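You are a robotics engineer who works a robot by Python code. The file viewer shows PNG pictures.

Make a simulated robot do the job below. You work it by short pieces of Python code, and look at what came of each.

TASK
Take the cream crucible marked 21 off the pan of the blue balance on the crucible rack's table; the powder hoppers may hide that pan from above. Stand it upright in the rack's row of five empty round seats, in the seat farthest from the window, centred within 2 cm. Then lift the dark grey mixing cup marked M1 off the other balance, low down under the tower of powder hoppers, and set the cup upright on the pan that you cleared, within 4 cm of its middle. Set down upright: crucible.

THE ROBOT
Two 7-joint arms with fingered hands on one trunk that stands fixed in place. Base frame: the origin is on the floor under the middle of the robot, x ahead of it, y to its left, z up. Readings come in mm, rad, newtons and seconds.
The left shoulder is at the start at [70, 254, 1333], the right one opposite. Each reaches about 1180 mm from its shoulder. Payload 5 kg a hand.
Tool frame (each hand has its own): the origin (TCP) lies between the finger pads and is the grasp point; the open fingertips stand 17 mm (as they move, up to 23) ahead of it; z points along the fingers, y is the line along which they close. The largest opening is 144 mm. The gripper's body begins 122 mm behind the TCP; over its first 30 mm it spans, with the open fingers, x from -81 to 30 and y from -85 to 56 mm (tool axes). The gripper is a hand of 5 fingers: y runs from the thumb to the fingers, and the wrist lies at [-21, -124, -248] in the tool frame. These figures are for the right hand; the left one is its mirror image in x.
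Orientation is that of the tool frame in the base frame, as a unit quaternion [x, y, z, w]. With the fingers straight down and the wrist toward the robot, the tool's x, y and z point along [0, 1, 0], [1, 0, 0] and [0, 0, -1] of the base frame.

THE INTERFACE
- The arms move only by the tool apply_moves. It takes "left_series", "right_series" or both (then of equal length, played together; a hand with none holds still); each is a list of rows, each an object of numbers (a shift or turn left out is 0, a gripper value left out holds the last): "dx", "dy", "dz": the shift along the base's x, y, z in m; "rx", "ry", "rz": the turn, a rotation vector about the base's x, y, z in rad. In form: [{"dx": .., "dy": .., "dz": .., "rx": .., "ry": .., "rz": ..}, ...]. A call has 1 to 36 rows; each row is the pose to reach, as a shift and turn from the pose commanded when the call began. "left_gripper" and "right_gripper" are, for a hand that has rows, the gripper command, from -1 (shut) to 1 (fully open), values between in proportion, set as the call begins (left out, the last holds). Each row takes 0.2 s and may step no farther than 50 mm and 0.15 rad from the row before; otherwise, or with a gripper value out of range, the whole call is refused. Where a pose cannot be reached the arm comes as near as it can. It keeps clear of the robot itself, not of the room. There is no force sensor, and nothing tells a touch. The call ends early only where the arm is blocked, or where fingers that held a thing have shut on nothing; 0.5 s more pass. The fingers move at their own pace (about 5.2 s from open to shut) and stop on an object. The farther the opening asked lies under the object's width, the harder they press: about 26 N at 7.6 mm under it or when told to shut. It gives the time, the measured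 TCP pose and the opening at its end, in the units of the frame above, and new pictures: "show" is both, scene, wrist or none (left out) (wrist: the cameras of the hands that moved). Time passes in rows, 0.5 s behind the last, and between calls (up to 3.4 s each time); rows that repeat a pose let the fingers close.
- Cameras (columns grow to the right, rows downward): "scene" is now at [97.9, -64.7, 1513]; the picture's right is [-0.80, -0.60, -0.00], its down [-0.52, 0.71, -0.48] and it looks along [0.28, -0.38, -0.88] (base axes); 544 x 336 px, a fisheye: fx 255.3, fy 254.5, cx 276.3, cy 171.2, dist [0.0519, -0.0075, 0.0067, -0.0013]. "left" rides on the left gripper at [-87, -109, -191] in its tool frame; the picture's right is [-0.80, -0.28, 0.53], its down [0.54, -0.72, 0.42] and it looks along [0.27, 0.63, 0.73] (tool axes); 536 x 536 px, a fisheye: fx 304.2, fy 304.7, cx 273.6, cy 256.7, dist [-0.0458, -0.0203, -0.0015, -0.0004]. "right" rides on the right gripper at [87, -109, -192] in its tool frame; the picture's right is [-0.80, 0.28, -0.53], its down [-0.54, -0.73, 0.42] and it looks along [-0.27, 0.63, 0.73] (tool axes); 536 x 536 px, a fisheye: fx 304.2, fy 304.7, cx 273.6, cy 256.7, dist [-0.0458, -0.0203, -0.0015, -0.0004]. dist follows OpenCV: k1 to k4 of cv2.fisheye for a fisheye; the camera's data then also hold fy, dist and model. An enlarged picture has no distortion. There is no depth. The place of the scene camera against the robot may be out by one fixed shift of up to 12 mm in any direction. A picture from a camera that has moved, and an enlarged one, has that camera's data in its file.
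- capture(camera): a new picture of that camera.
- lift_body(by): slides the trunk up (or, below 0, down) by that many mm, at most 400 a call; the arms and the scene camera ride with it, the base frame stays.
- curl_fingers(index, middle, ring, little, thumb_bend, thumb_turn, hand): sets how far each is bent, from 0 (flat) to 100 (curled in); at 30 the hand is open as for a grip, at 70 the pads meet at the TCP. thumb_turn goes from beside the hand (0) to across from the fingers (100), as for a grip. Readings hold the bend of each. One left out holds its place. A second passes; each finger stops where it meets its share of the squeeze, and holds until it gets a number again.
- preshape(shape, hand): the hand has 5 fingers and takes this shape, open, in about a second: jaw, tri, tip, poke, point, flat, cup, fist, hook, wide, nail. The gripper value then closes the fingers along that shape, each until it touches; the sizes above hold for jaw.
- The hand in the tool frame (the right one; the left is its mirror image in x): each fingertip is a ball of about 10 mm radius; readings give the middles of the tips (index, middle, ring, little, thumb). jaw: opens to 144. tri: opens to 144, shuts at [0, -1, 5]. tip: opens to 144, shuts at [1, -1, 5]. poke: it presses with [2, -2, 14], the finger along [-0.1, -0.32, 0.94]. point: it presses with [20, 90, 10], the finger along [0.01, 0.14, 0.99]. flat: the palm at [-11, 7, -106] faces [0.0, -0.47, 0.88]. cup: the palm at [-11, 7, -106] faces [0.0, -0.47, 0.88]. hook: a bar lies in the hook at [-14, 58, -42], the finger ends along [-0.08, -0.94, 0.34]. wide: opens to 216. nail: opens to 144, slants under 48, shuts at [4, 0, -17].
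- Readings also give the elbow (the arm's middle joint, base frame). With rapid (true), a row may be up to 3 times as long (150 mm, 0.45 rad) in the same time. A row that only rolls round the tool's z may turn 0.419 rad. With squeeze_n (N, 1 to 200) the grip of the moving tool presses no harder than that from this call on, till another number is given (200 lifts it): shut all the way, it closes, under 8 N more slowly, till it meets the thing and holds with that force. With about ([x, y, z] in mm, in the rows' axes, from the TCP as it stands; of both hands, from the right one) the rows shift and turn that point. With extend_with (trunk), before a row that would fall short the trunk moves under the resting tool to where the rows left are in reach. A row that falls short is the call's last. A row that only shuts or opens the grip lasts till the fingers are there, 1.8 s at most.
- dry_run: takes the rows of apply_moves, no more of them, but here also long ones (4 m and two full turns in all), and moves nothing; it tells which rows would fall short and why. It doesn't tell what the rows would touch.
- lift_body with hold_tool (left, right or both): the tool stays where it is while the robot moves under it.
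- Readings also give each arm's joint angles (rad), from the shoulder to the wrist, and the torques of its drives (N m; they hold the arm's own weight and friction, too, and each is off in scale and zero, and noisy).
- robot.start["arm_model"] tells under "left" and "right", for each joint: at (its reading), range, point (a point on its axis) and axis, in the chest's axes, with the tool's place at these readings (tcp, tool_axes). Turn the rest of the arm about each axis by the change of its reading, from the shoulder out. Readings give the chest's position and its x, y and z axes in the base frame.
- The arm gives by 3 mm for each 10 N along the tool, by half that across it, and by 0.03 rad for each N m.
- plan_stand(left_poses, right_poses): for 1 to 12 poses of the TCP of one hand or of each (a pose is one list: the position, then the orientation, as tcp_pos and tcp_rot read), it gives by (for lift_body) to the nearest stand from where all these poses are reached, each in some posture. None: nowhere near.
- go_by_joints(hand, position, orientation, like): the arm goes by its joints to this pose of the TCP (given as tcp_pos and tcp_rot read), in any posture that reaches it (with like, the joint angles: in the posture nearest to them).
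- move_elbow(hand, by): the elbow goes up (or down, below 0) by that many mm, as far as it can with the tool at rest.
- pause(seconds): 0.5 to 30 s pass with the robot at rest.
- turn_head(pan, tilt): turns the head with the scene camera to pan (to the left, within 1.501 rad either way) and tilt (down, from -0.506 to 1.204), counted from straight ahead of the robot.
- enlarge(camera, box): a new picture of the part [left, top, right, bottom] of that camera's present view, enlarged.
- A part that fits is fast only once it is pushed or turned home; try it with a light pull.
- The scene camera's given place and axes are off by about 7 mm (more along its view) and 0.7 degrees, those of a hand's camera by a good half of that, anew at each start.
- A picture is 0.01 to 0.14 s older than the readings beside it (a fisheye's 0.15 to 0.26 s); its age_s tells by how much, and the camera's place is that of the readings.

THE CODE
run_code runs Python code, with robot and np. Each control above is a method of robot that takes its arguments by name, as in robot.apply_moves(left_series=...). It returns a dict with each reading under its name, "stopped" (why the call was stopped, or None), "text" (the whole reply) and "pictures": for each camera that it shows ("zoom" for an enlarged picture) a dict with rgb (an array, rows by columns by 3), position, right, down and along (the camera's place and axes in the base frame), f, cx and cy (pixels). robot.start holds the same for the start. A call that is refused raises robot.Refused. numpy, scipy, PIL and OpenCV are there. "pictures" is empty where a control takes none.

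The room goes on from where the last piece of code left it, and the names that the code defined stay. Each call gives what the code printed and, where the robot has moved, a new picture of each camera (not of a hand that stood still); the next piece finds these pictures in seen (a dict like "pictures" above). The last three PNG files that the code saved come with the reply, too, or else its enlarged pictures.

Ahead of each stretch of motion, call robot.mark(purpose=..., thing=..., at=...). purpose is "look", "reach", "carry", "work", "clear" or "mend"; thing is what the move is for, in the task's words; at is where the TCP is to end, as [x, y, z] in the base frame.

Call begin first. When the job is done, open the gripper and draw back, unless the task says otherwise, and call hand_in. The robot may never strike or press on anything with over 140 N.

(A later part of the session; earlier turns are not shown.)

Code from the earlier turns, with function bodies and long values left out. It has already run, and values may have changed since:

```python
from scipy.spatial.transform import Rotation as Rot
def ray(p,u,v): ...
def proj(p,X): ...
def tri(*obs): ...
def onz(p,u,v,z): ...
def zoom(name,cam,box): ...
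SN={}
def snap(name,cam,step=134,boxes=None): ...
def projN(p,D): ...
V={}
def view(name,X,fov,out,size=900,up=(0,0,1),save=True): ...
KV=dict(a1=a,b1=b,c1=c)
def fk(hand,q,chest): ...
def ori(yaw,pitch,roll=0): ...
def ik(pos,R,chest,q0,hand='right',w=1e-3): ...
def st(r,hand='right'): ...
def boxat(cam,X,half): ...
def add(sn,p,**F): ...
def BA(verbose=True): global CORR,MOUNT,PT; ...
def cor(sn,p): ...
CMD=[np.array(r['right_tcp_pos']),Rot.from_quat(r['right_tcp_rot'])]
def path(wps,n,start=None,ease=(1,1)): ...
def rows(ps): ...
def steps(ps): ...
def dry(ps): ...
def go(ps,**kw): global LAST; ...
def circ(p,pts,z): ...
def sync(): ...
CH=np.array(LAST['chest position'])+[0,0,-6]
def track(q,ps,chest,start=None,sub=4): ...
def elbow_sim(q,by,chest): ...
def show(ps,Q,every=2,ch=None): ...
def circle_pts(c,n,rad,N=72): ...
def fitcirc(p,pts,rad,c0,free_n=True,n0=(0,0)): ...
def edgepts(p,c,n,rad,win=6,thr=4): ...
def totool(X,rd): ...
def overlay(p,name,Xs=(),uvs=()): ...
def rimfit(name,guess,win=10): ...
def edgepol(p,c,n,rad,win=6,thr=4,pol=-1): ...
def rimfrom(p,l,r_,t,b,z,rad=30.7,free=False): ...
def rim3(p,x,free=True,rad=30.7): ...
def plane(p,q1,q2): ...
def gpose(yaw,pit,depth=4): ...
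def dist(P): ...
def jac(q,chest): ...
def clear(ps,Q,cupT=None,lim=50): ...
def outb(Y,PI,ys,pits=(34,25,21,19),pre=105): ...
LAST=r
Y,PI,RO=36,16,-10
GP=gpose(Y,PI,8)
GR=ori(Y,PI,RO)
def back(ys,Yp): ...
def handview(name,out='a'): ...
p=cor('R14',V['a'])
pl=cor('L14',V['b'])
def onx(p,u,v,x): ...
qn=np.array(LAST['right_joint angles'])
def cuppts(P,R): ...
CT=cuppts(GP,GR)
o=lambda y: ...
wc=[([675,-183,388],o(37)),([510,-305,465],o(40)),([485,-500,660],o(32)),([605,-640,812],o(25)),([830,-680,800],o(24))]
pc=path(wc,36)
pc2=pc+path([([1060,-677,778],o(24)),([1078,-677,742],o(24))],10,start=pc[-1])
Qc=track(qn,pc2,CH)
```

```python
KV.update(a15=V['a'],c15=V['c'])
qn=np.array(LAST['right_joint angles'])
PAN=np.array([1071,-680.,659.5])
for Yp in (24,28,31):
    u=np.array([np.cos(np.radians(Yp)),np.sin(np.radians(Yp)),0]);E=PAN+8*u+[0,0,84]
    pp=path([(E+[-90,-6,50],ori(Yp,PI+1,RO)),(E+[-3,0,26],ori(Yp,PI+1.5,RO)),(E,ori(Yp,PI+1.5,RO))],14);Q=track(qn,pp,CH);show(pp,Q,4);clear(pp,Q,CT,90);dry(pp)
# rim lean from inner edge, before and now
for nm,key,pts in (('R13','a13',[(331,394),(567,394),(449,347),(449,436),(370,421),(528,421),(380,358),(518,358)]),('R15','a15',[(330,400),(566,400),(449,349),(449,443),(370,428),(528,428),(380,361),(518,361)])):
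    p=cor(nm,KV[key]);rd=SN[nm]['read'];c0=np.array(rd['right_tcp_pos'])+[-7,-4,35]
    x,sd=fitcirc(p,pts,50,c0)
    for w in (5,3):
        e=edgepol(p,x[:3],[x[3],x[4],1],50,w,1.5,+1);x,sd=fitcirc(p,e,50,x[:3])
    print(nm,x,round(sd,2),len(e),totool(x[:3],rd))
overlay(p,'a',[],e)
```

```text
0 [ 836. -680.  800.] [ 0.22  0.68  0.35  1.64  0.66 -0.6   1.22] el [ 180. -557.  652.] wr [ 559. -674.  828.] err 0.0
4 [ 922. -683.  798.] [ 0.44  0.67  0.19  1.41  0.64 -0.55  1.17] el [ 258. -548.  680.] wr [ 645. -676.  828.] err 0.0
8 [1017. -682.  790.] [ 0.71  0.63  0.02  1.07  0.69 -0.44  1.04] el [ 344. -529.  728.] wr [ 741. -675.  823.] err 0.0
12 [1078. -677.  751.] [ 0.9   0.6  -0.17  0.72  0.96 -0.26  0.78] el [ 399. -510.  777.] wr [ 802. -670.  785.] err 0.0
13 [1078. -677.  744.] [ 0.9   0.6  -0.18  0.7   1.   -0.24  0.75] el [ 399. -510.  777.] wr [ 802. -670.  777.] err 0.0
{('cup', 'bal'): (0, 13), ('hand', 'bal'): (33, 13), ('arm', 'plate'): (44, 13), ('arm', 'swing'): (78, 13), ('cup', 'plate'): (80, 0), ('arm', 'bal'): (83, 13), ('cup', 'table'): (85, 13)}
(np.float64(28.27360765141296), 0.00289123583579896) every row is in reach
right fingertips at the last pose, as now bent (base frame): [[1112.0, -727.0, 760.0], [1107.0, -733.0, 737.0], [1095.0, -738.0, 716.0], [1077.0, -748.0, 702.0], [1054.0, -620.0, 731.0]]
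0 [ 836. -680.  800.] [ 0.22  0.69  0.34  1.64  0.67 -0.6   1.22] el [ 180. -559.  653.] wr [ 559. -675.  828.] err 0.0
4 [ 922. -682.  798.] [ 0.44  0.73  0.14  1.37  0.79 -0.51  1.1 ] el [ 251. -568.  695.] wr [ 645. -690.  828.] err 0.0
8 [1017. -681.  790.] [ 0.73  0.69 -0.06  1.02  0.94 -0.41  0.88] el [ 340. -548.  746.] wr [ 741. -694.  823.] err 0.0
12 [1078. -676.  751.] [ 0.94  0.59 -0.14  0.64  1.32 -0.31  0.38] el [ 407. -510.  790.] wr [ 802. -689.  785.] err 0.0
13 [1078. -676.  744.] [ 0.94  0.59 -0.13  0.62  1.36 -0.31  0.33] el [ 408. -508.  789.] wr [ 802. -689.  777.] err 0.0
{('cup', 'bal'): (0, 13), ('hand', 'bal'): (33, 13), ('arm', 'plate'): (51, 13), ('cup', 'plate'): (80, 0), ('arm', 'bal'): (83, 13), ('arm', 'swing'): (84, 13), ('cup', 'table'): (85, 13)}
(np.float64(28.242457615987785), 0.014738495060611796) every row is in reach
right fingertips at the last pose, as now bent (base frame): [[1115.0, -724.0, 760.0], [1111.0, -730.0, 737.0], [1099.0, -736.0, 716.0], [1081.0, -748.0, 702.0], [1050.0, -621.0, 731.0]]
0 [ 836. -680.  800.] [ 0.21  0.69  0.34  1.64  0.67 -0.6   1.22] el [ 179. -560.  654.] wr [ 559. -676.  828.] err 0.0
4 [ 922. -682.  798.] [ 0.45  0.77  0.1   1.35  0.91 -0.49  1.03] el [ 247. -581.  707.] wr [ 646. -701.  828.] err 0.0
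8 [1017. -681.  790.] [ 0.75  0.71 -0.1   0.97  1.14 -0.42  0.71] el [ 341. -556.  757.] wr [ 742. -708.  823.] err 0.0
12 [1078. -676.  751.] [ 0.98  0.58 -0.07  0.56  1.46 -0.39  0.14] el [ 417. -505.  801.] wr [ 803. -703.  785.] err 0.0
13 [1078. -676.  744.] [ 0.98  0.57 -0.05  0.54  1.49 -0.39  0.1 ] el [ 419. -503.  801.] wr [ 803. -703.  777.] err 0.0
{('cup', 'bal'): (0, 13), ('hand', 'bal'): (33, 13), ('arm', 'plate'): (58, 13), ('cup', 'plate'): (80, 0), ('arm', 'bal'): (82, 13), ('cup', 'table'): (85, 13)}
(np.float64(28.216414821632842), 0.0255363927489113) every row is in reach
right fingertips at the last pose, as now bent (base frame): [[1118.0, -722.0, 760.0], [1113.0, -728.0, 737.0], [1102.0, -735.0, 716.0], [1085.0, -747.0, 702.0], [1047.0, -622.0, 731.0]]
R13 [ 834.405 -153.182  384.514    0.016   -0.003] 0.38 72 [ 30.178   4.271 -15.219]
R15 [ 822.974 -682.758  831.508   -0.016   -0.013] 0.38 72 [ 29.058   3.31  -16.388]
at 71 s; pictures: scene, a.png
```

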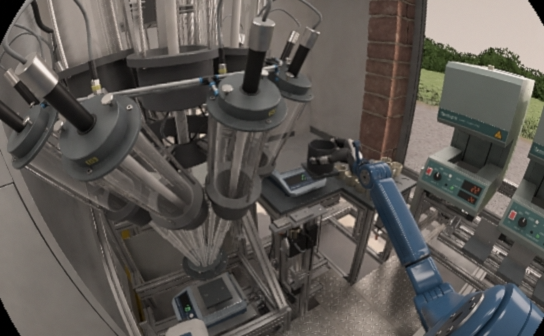

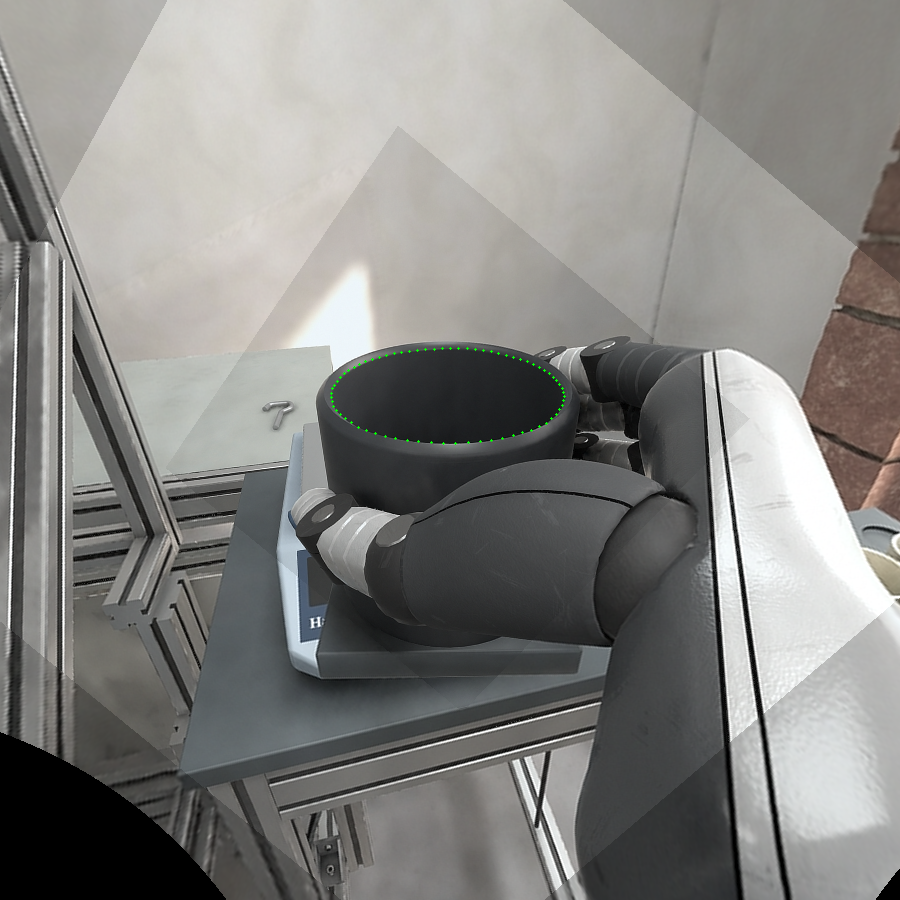

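```python
Yp=28;u=np.array([np.cos(np.radians(Yp)),np.sin(np.radians(Yp)),0]);E=PAN+7*u+[-1,-1,87];ER=ori(Yp,PI+1.7,RO)
robot.mark(purpose='carry',thing='dark grey mixing cup marked M1',at=[1076,-678,744])
pp=path([(E+[-90,-6,48],ori(Yp,PI+1,RO)),(E+[-3,0,24],ER)],12,ease=(1,0))
pp=path([(E+[-90,-6,48],ori(Yp,PI+1,RO)),(E+[-2,0,18],ER)],13)+[(E+[0,0,h],ER) for h in (12,7,3,0)]
d=dry(pp)
if 'every row is in reach' in d['text']:
    r=go(pp)
    handview('R16')
    snap('S16','scene',boxes=boxat('scene',[[1000,-680,690]],[45]));view('S16',[1000,-680,690],22,'c');
```

```text
(np.float64(23.157470614509442), 0.014711621261279161) every row is in reach
right fingertips at the last pose, as now bent (base frame): [[1114.0, -725.0, 762.0], [1109.0, -732.0, 740.0], [1097.0, -738.0, 719.0], [1079.0, -749.0, 705.0], [1048.0, -623.0, 734.0]]
t 75.2 stopped None
  tcp_pos [1075.6, -679.1, 747.4]
  tcp_rot [0.764, 0.263, 0.581, -0.091]
  gripper_width 103.3
  bend [42.0, 43.0, 45.0, 46.0, 41.0, 99.0]
  joint angles [0.916, 0.609, -0.164, 0.688, 1.271, -0.298, 0.457]
  elbow [398.8, -516.2, 788.8]
  chest [6.1, -3.7, 995.2] [-94.0, 846.0]
  tips [[7.9, 61.5, 5.5], [-16.4, 60.1, 5.1], [-39.0, 55.9, -0.1], [-57.7, 53.4, -16.1], [0.6, -64.1, 5.6]] 
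  torq [49.67, 16.26, 2.83, 16.28, 1.46, 3.17, 0.01]
  err [-0.6 -1.4  0.9] [-0.003  0.002 -0.001]
["right joints allow a turn about the tool's z of: [0.0, 0.0]"]
at 75 s; pictures: scene, right, a.png, c.png
```

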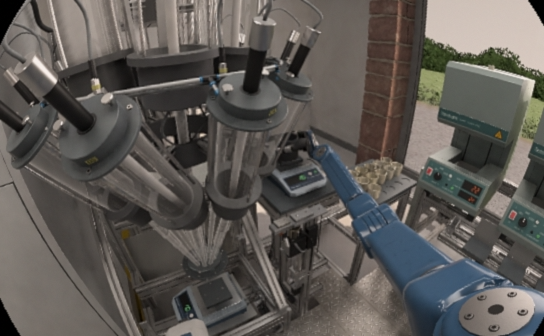

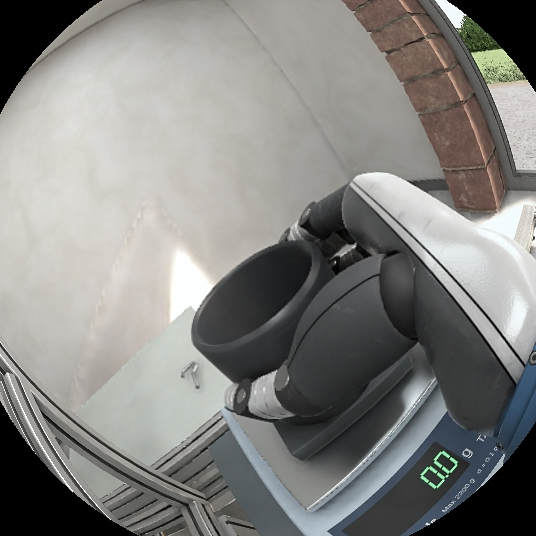

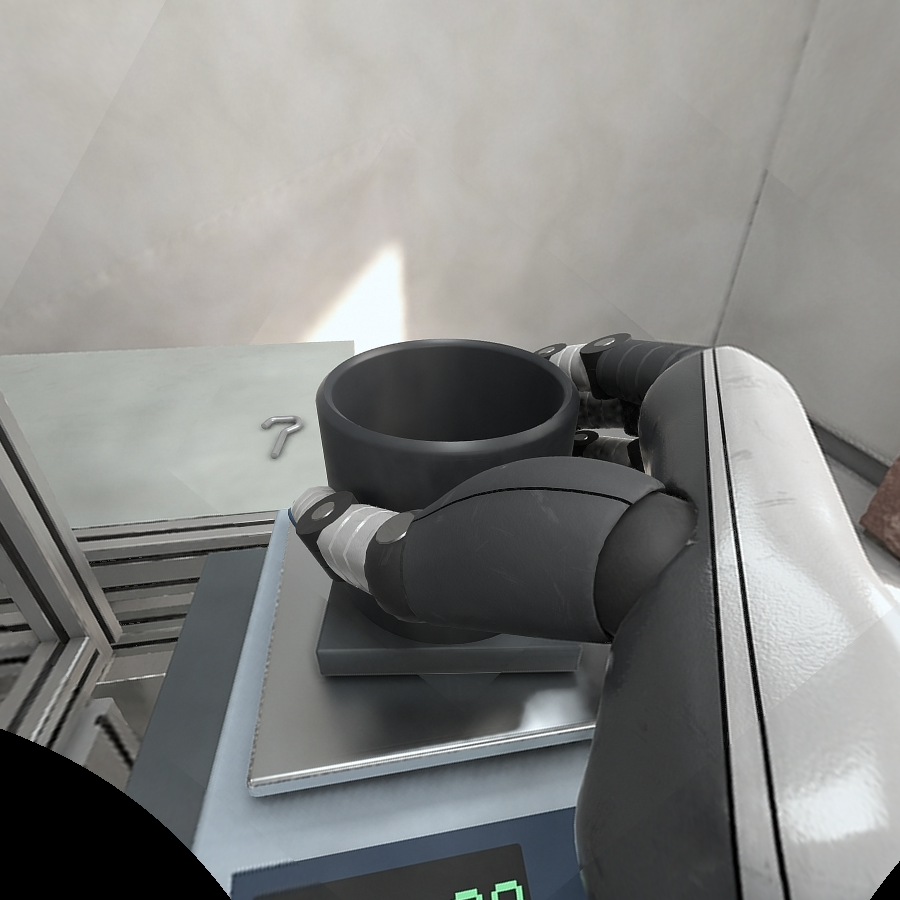

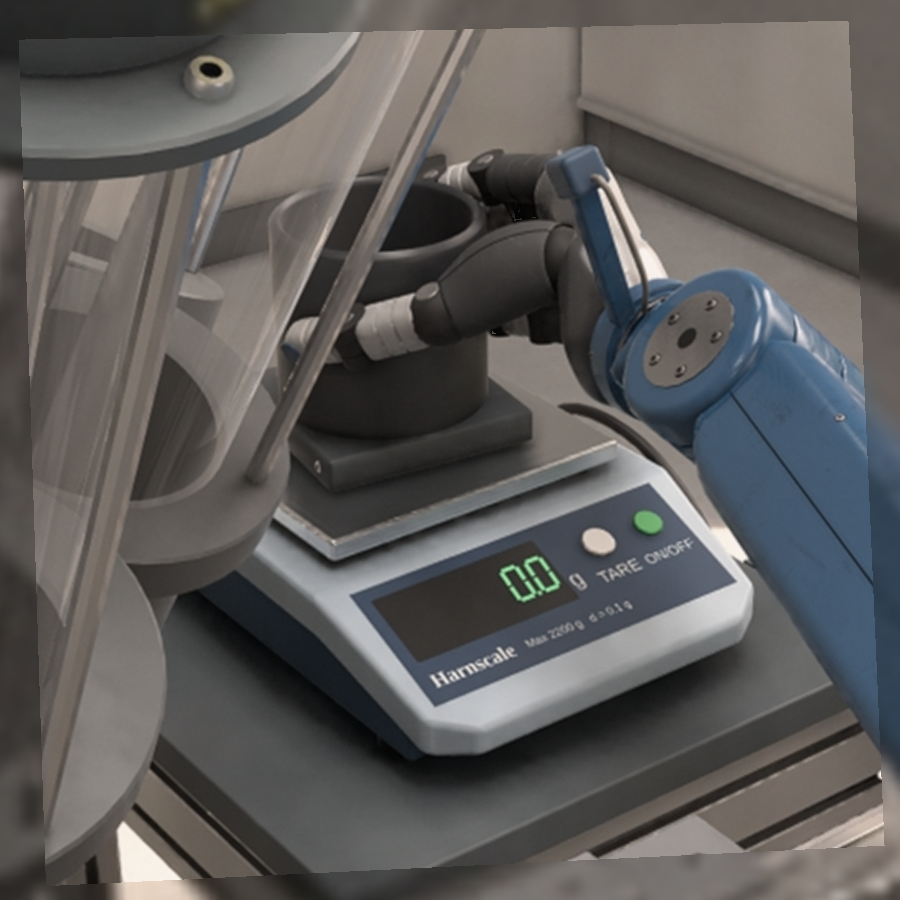

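```python
KV.update(a16=V['a'],c16=V['c'])
p=cor('R16',V['a']);ps_=cor('S16',V['c'])
print('pan corner',onx(p,248,779,981.5),tri((p,248,779),(ps_,334,545)),'foot corner',tri((p,320,675),(ps_,331,492)))
r=go([(E+[0,0,h],ER) for h in (-2,-3.7,-5)])
handview('R17')
snap('S17','scene',boxes=boxat('scene',[[1000,-680,690]],[45]));view('S17',[1000,-680,690],22,'c');
```

```text
pan corner [ 981.5 -588.6  659.7] (array([ 979.8, -589.7,  660.5]), [1.4, 1.4]) foot corner (array([1018.3, -614.6,  664.6]), [0.3, 0.3])
t 76.0 stopped None
  tcp_pos [1076.1, -678.7, 743.4]
  tcp_rot [0.764, 0.263, 0.582, -0.091]
  gripper_width 104.0
  bend [42.0, 42.0, 45.0, 46.0, 41.0, 99.0]
  joint angles [0.916, 0.606, -0.159, 0.677, 1.295, -0.297, 0.424]
  elbow [399.4, -514.9, 787.6]
  chest [5.6, -3.4, 995.3] [-94.0, 846.0]
  tips [[7.9, 61.5, 5.5], [-15.6, 59.8, 6.1], [-39.0, 55.9, -0.1], [-57.7, 53.4, -16.1], [1.8, -64.5, 5.4]] 
  torq [45.84, 16.04, 2.9, 13.76, 0.86, 2.62, 0.02]
  err [-0.1 -1.   1.9] [-0.003  0.001 -0.002]
["right joints allow a turn about the tool's z of: [0.0, 0.0]"]
at 76 s; pictures: scene, right, a.png, c.png
```

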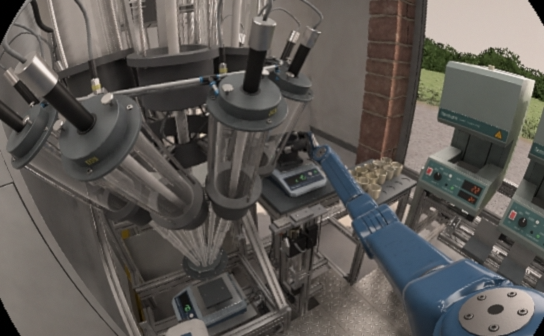

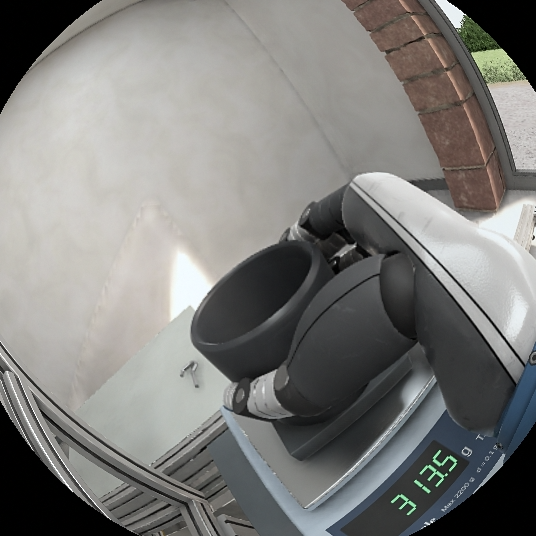

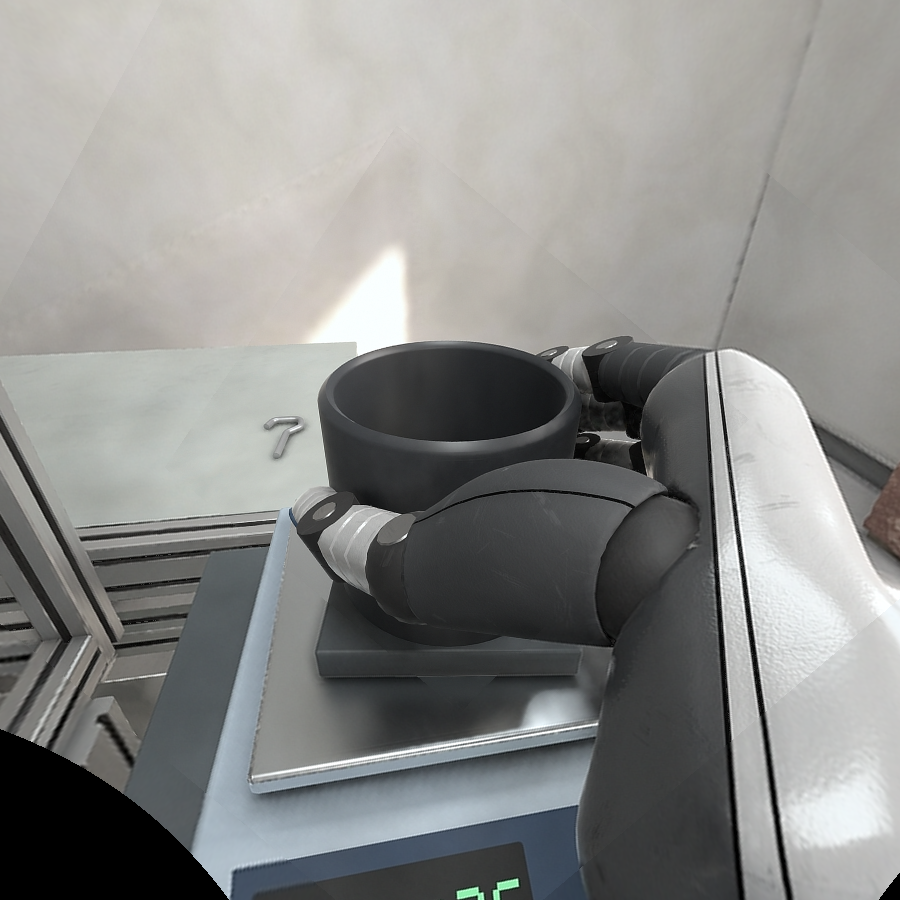

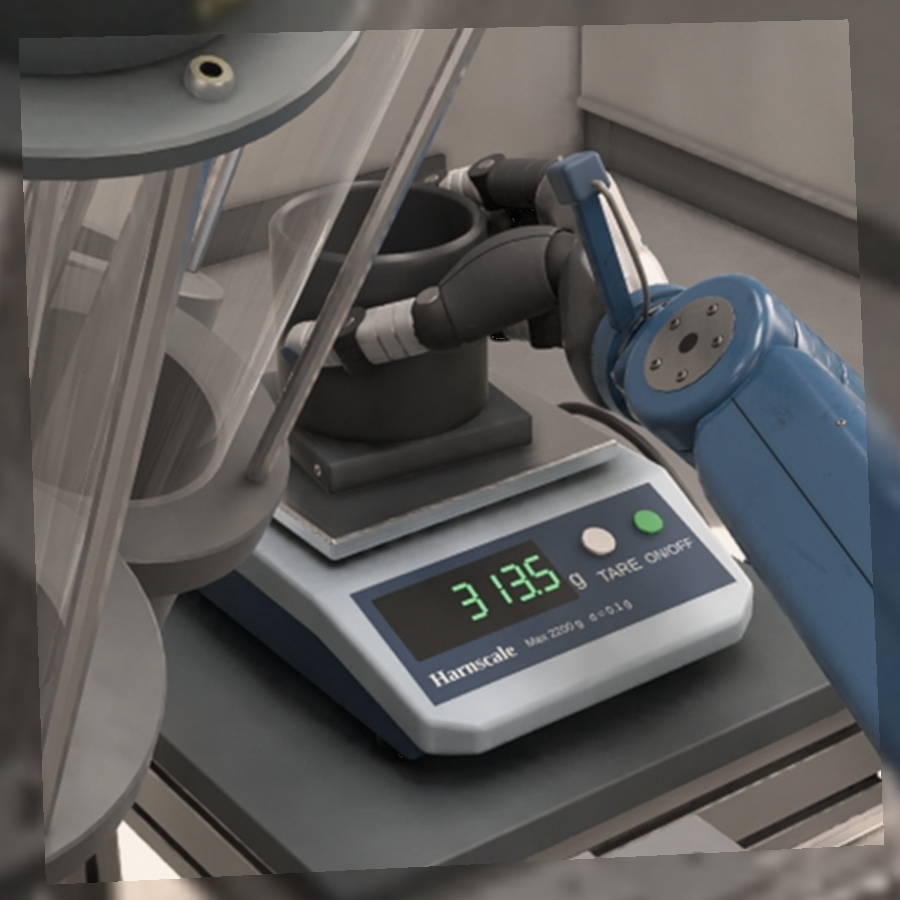

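```python
robot.mark(purpose='clear',thing='dark grey mixing cup marked M1',at=[840,-745,810])
r=go([(CMD[0],CMD[1])],right_gripper=1)
handview('R18')
qn=np.array(LAST['right_joint angles']);c=CMD[0].copy()
pr=path([(c-50*u+[0,0,6],ER),(c-105*u+[0,0,18],ER),([840,-745,810],ER)],12);Q=track(qn,pr,CH);show(pr,Q,4);clear(pr,Q,None,80);d=dry(pr)
```

```text
t 78.4 stopped None
  tcp_pos [1075.3, -679.2, 741.3]
  tcp_rot [0.765, 0.263, 0.581, -0.09]
  gripper_width 137.0
  bend [30.0, 30.0, 30.0, 31.0, 34.0, 97.0]
  joint angles [0.916, 0.604, -0.159, 0.675, 1.297, -0.297, 0.421]
  elbow [398.0, -515.1, 789.2]
  chest [5.1, -4.0, 996.2] [-94.0, 846.0]
  tips [[8.0, 81.4, 5.1], [-15.7, 82.1, 4.8], [-39.7, 82.4, 0.2], [-61.0, 77.7, -25.8], [0.3, -82.5, 2.7]] 
  torq [43.57, 14.75, 0.7, 13.71, 0.63, 2.24, -0.34]
  err [-0.9 -1.5 -0.2] [-0.005  0.003 -0.003]
["right joints allow a turn about the tool's z of: [0.0, 0.0]"]
0 [1070. -681.  742.] [ 0.91  0.61 -0.15  0.66  1.34 -0.31  0.38] el [ 399. -515.  784.] wr [ 794. -693.  777.] err 0.0
4 [ 986. -726.  759.] [ 0.68  0.76 -0.09  0.98  1.2  -0.36  0.7 ] el [ 312. -574.  749.] wr [ 710. -739.  794.] err 0.0
8 [ 889. -743.  790.] [ 0.38  0.88  0.09  1.3   1.07 -0.43  0.97] el [ 213. -617.  733.] wr [ 613. -755.  825.] err 0.0
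11 [ 840. -745.  810.] [ 0.22  0.92  0.22  1.45  1.05 -0.47  1.06] el [ 166. -631.  731.] wr [ 564. -757.  845.] err 0.0
{('hand', 'bal'): (32, 0), ('arm', 'plate'): (51, 0)}
(np.float64(26.914358686306567), 0.0) every row is in reach
right fingertips at the last pose, as now bent (base frame): [[887.0, -810.0, 830.0], [883.0, -818.0, 807.0], [875.0, -828.0, 788.0], [846.0, -842.0, 774.0], [800.0, -675.0, 795.0]]
at 83 s; pictures: scene, right, a.png
```

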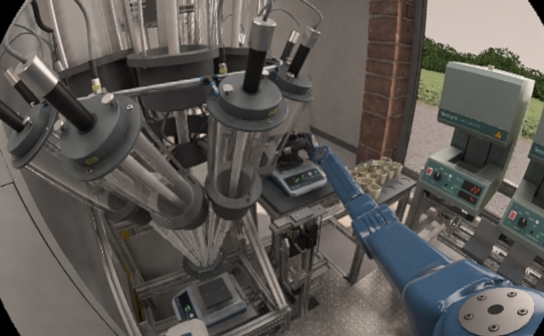

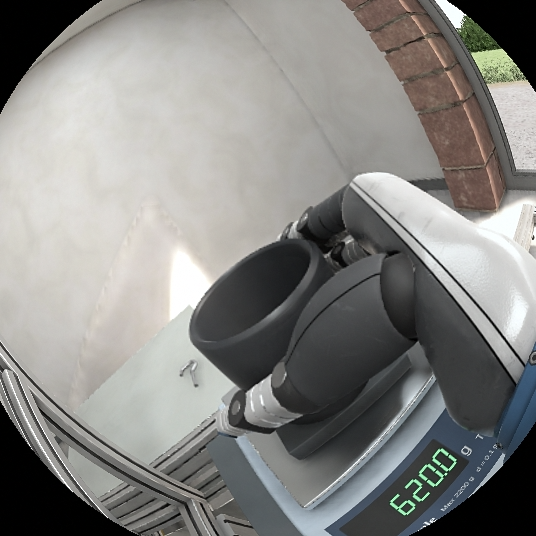

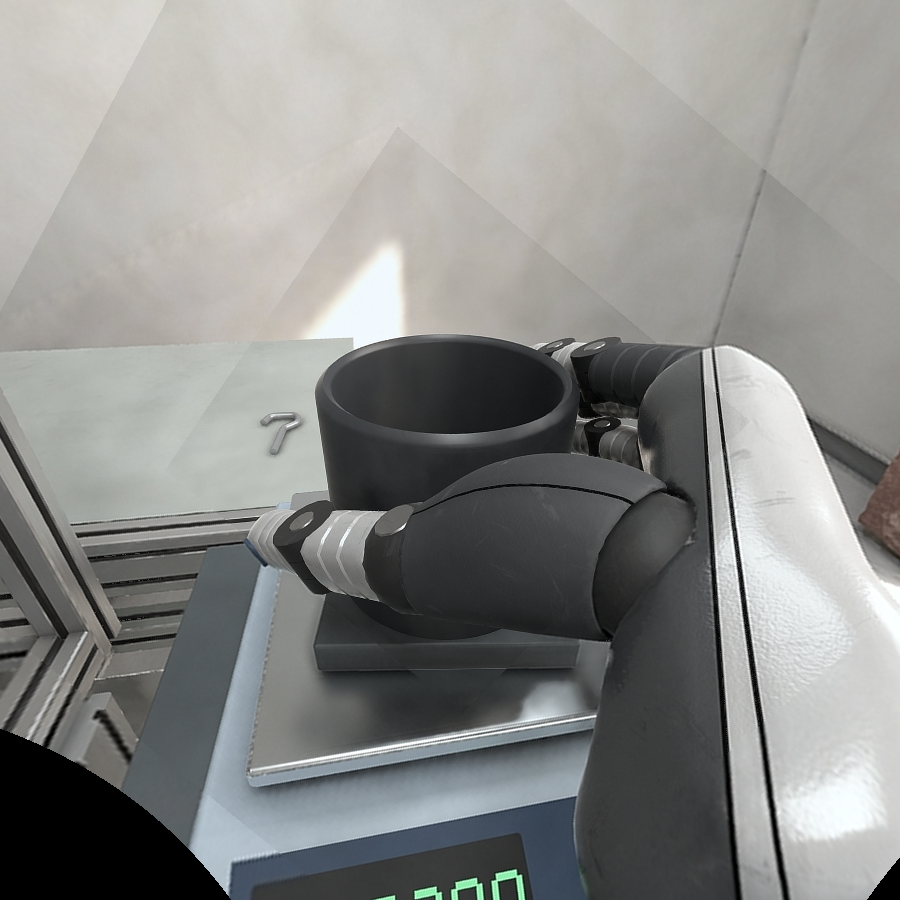

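```python
r=go(pr)
snap('R19','right',boxes=boxat('right',[[1050,-680,700]],[90]));SN['R19']['read']=LAST;view('R19',[1040,-680,690],45,'a')
snap('S19','scene',boxes=boxat('scene',[[1000,-680,690],[760,-950,600]],[45,45]));view('S19',[850,-800,650],40,'b')
snap('L19','left',boxes=boxat('left',[[835,-153,330]],[80]));view('L19',[835,-153,330],45,'c')
overlay(cor('R19',V['a']),'a',list(circle_pts(np.array([1071,-680,777.]),[0,0,1],55,16))+[[981,-590,660],[981,-770,660],[1161,-590,660]])
```

```text
t 87.5 stopped None
  tcp_pos [840.0, -745.4, 810.2]
  tcp_rot [0.765, 0.263, 0.581, -0.089]
  gripper_width 137.1
  bend [30.0, 30.0, 30.0, 31.0, 34.0, 97.0]
  joint angles [0.209, 0.927, 0.225, 1.468, 1.011, -0.468, 1.089]
  elbow [160.9, -631.4, 736.8]
  chest [3.1, -4.1, 997.2] [-94.0, 846.0]
  tips [[8.0, 81.4, 5.1], [-15.7, 82.1, 4.8], [-39.7, 82.4, 0.2], [-61.0, 77.7, -25.8], [0.3, -82.5, 2.7]] 
  torq [23.67, 33.64, 8.51, 10.29, -0.24, 3.13, -0.3]
  err [ 0.  -0.4  0.2] [-0.006  0.003 -0.004]
["right joints allow a turn about the tool's z of: [2.443, -0.175]"]
at 96 s; pictures: scene, right, b.png, c.png, a.png
```

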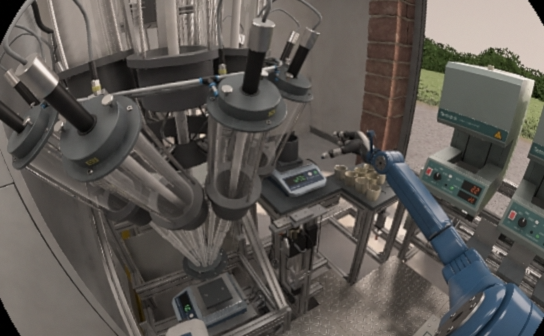

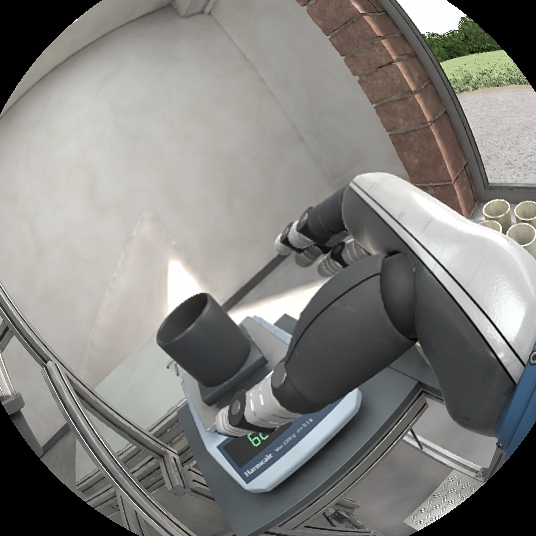

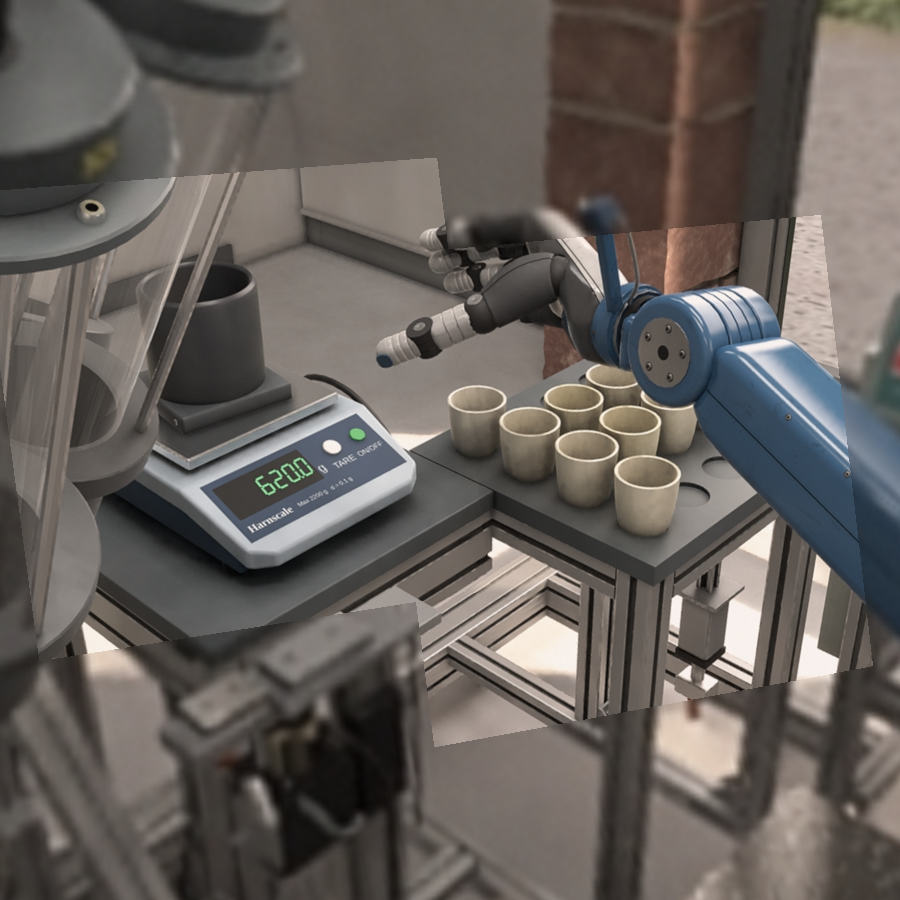

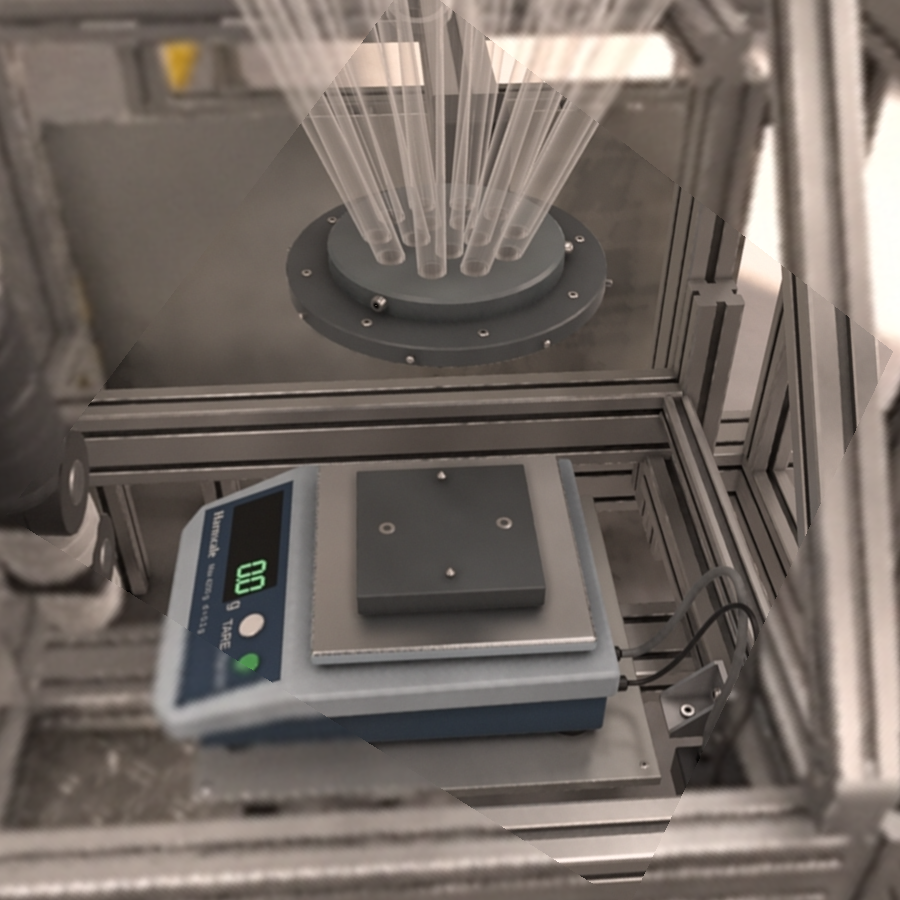

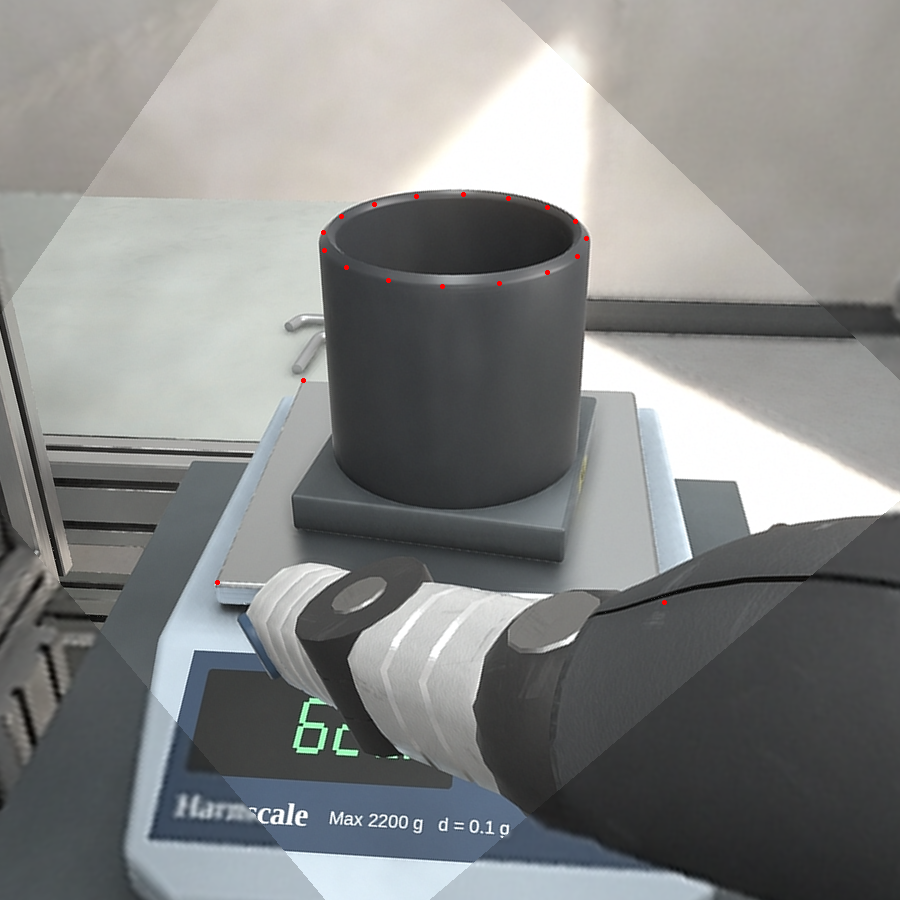

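Request:
hand_in()

```text
Handed in.
```

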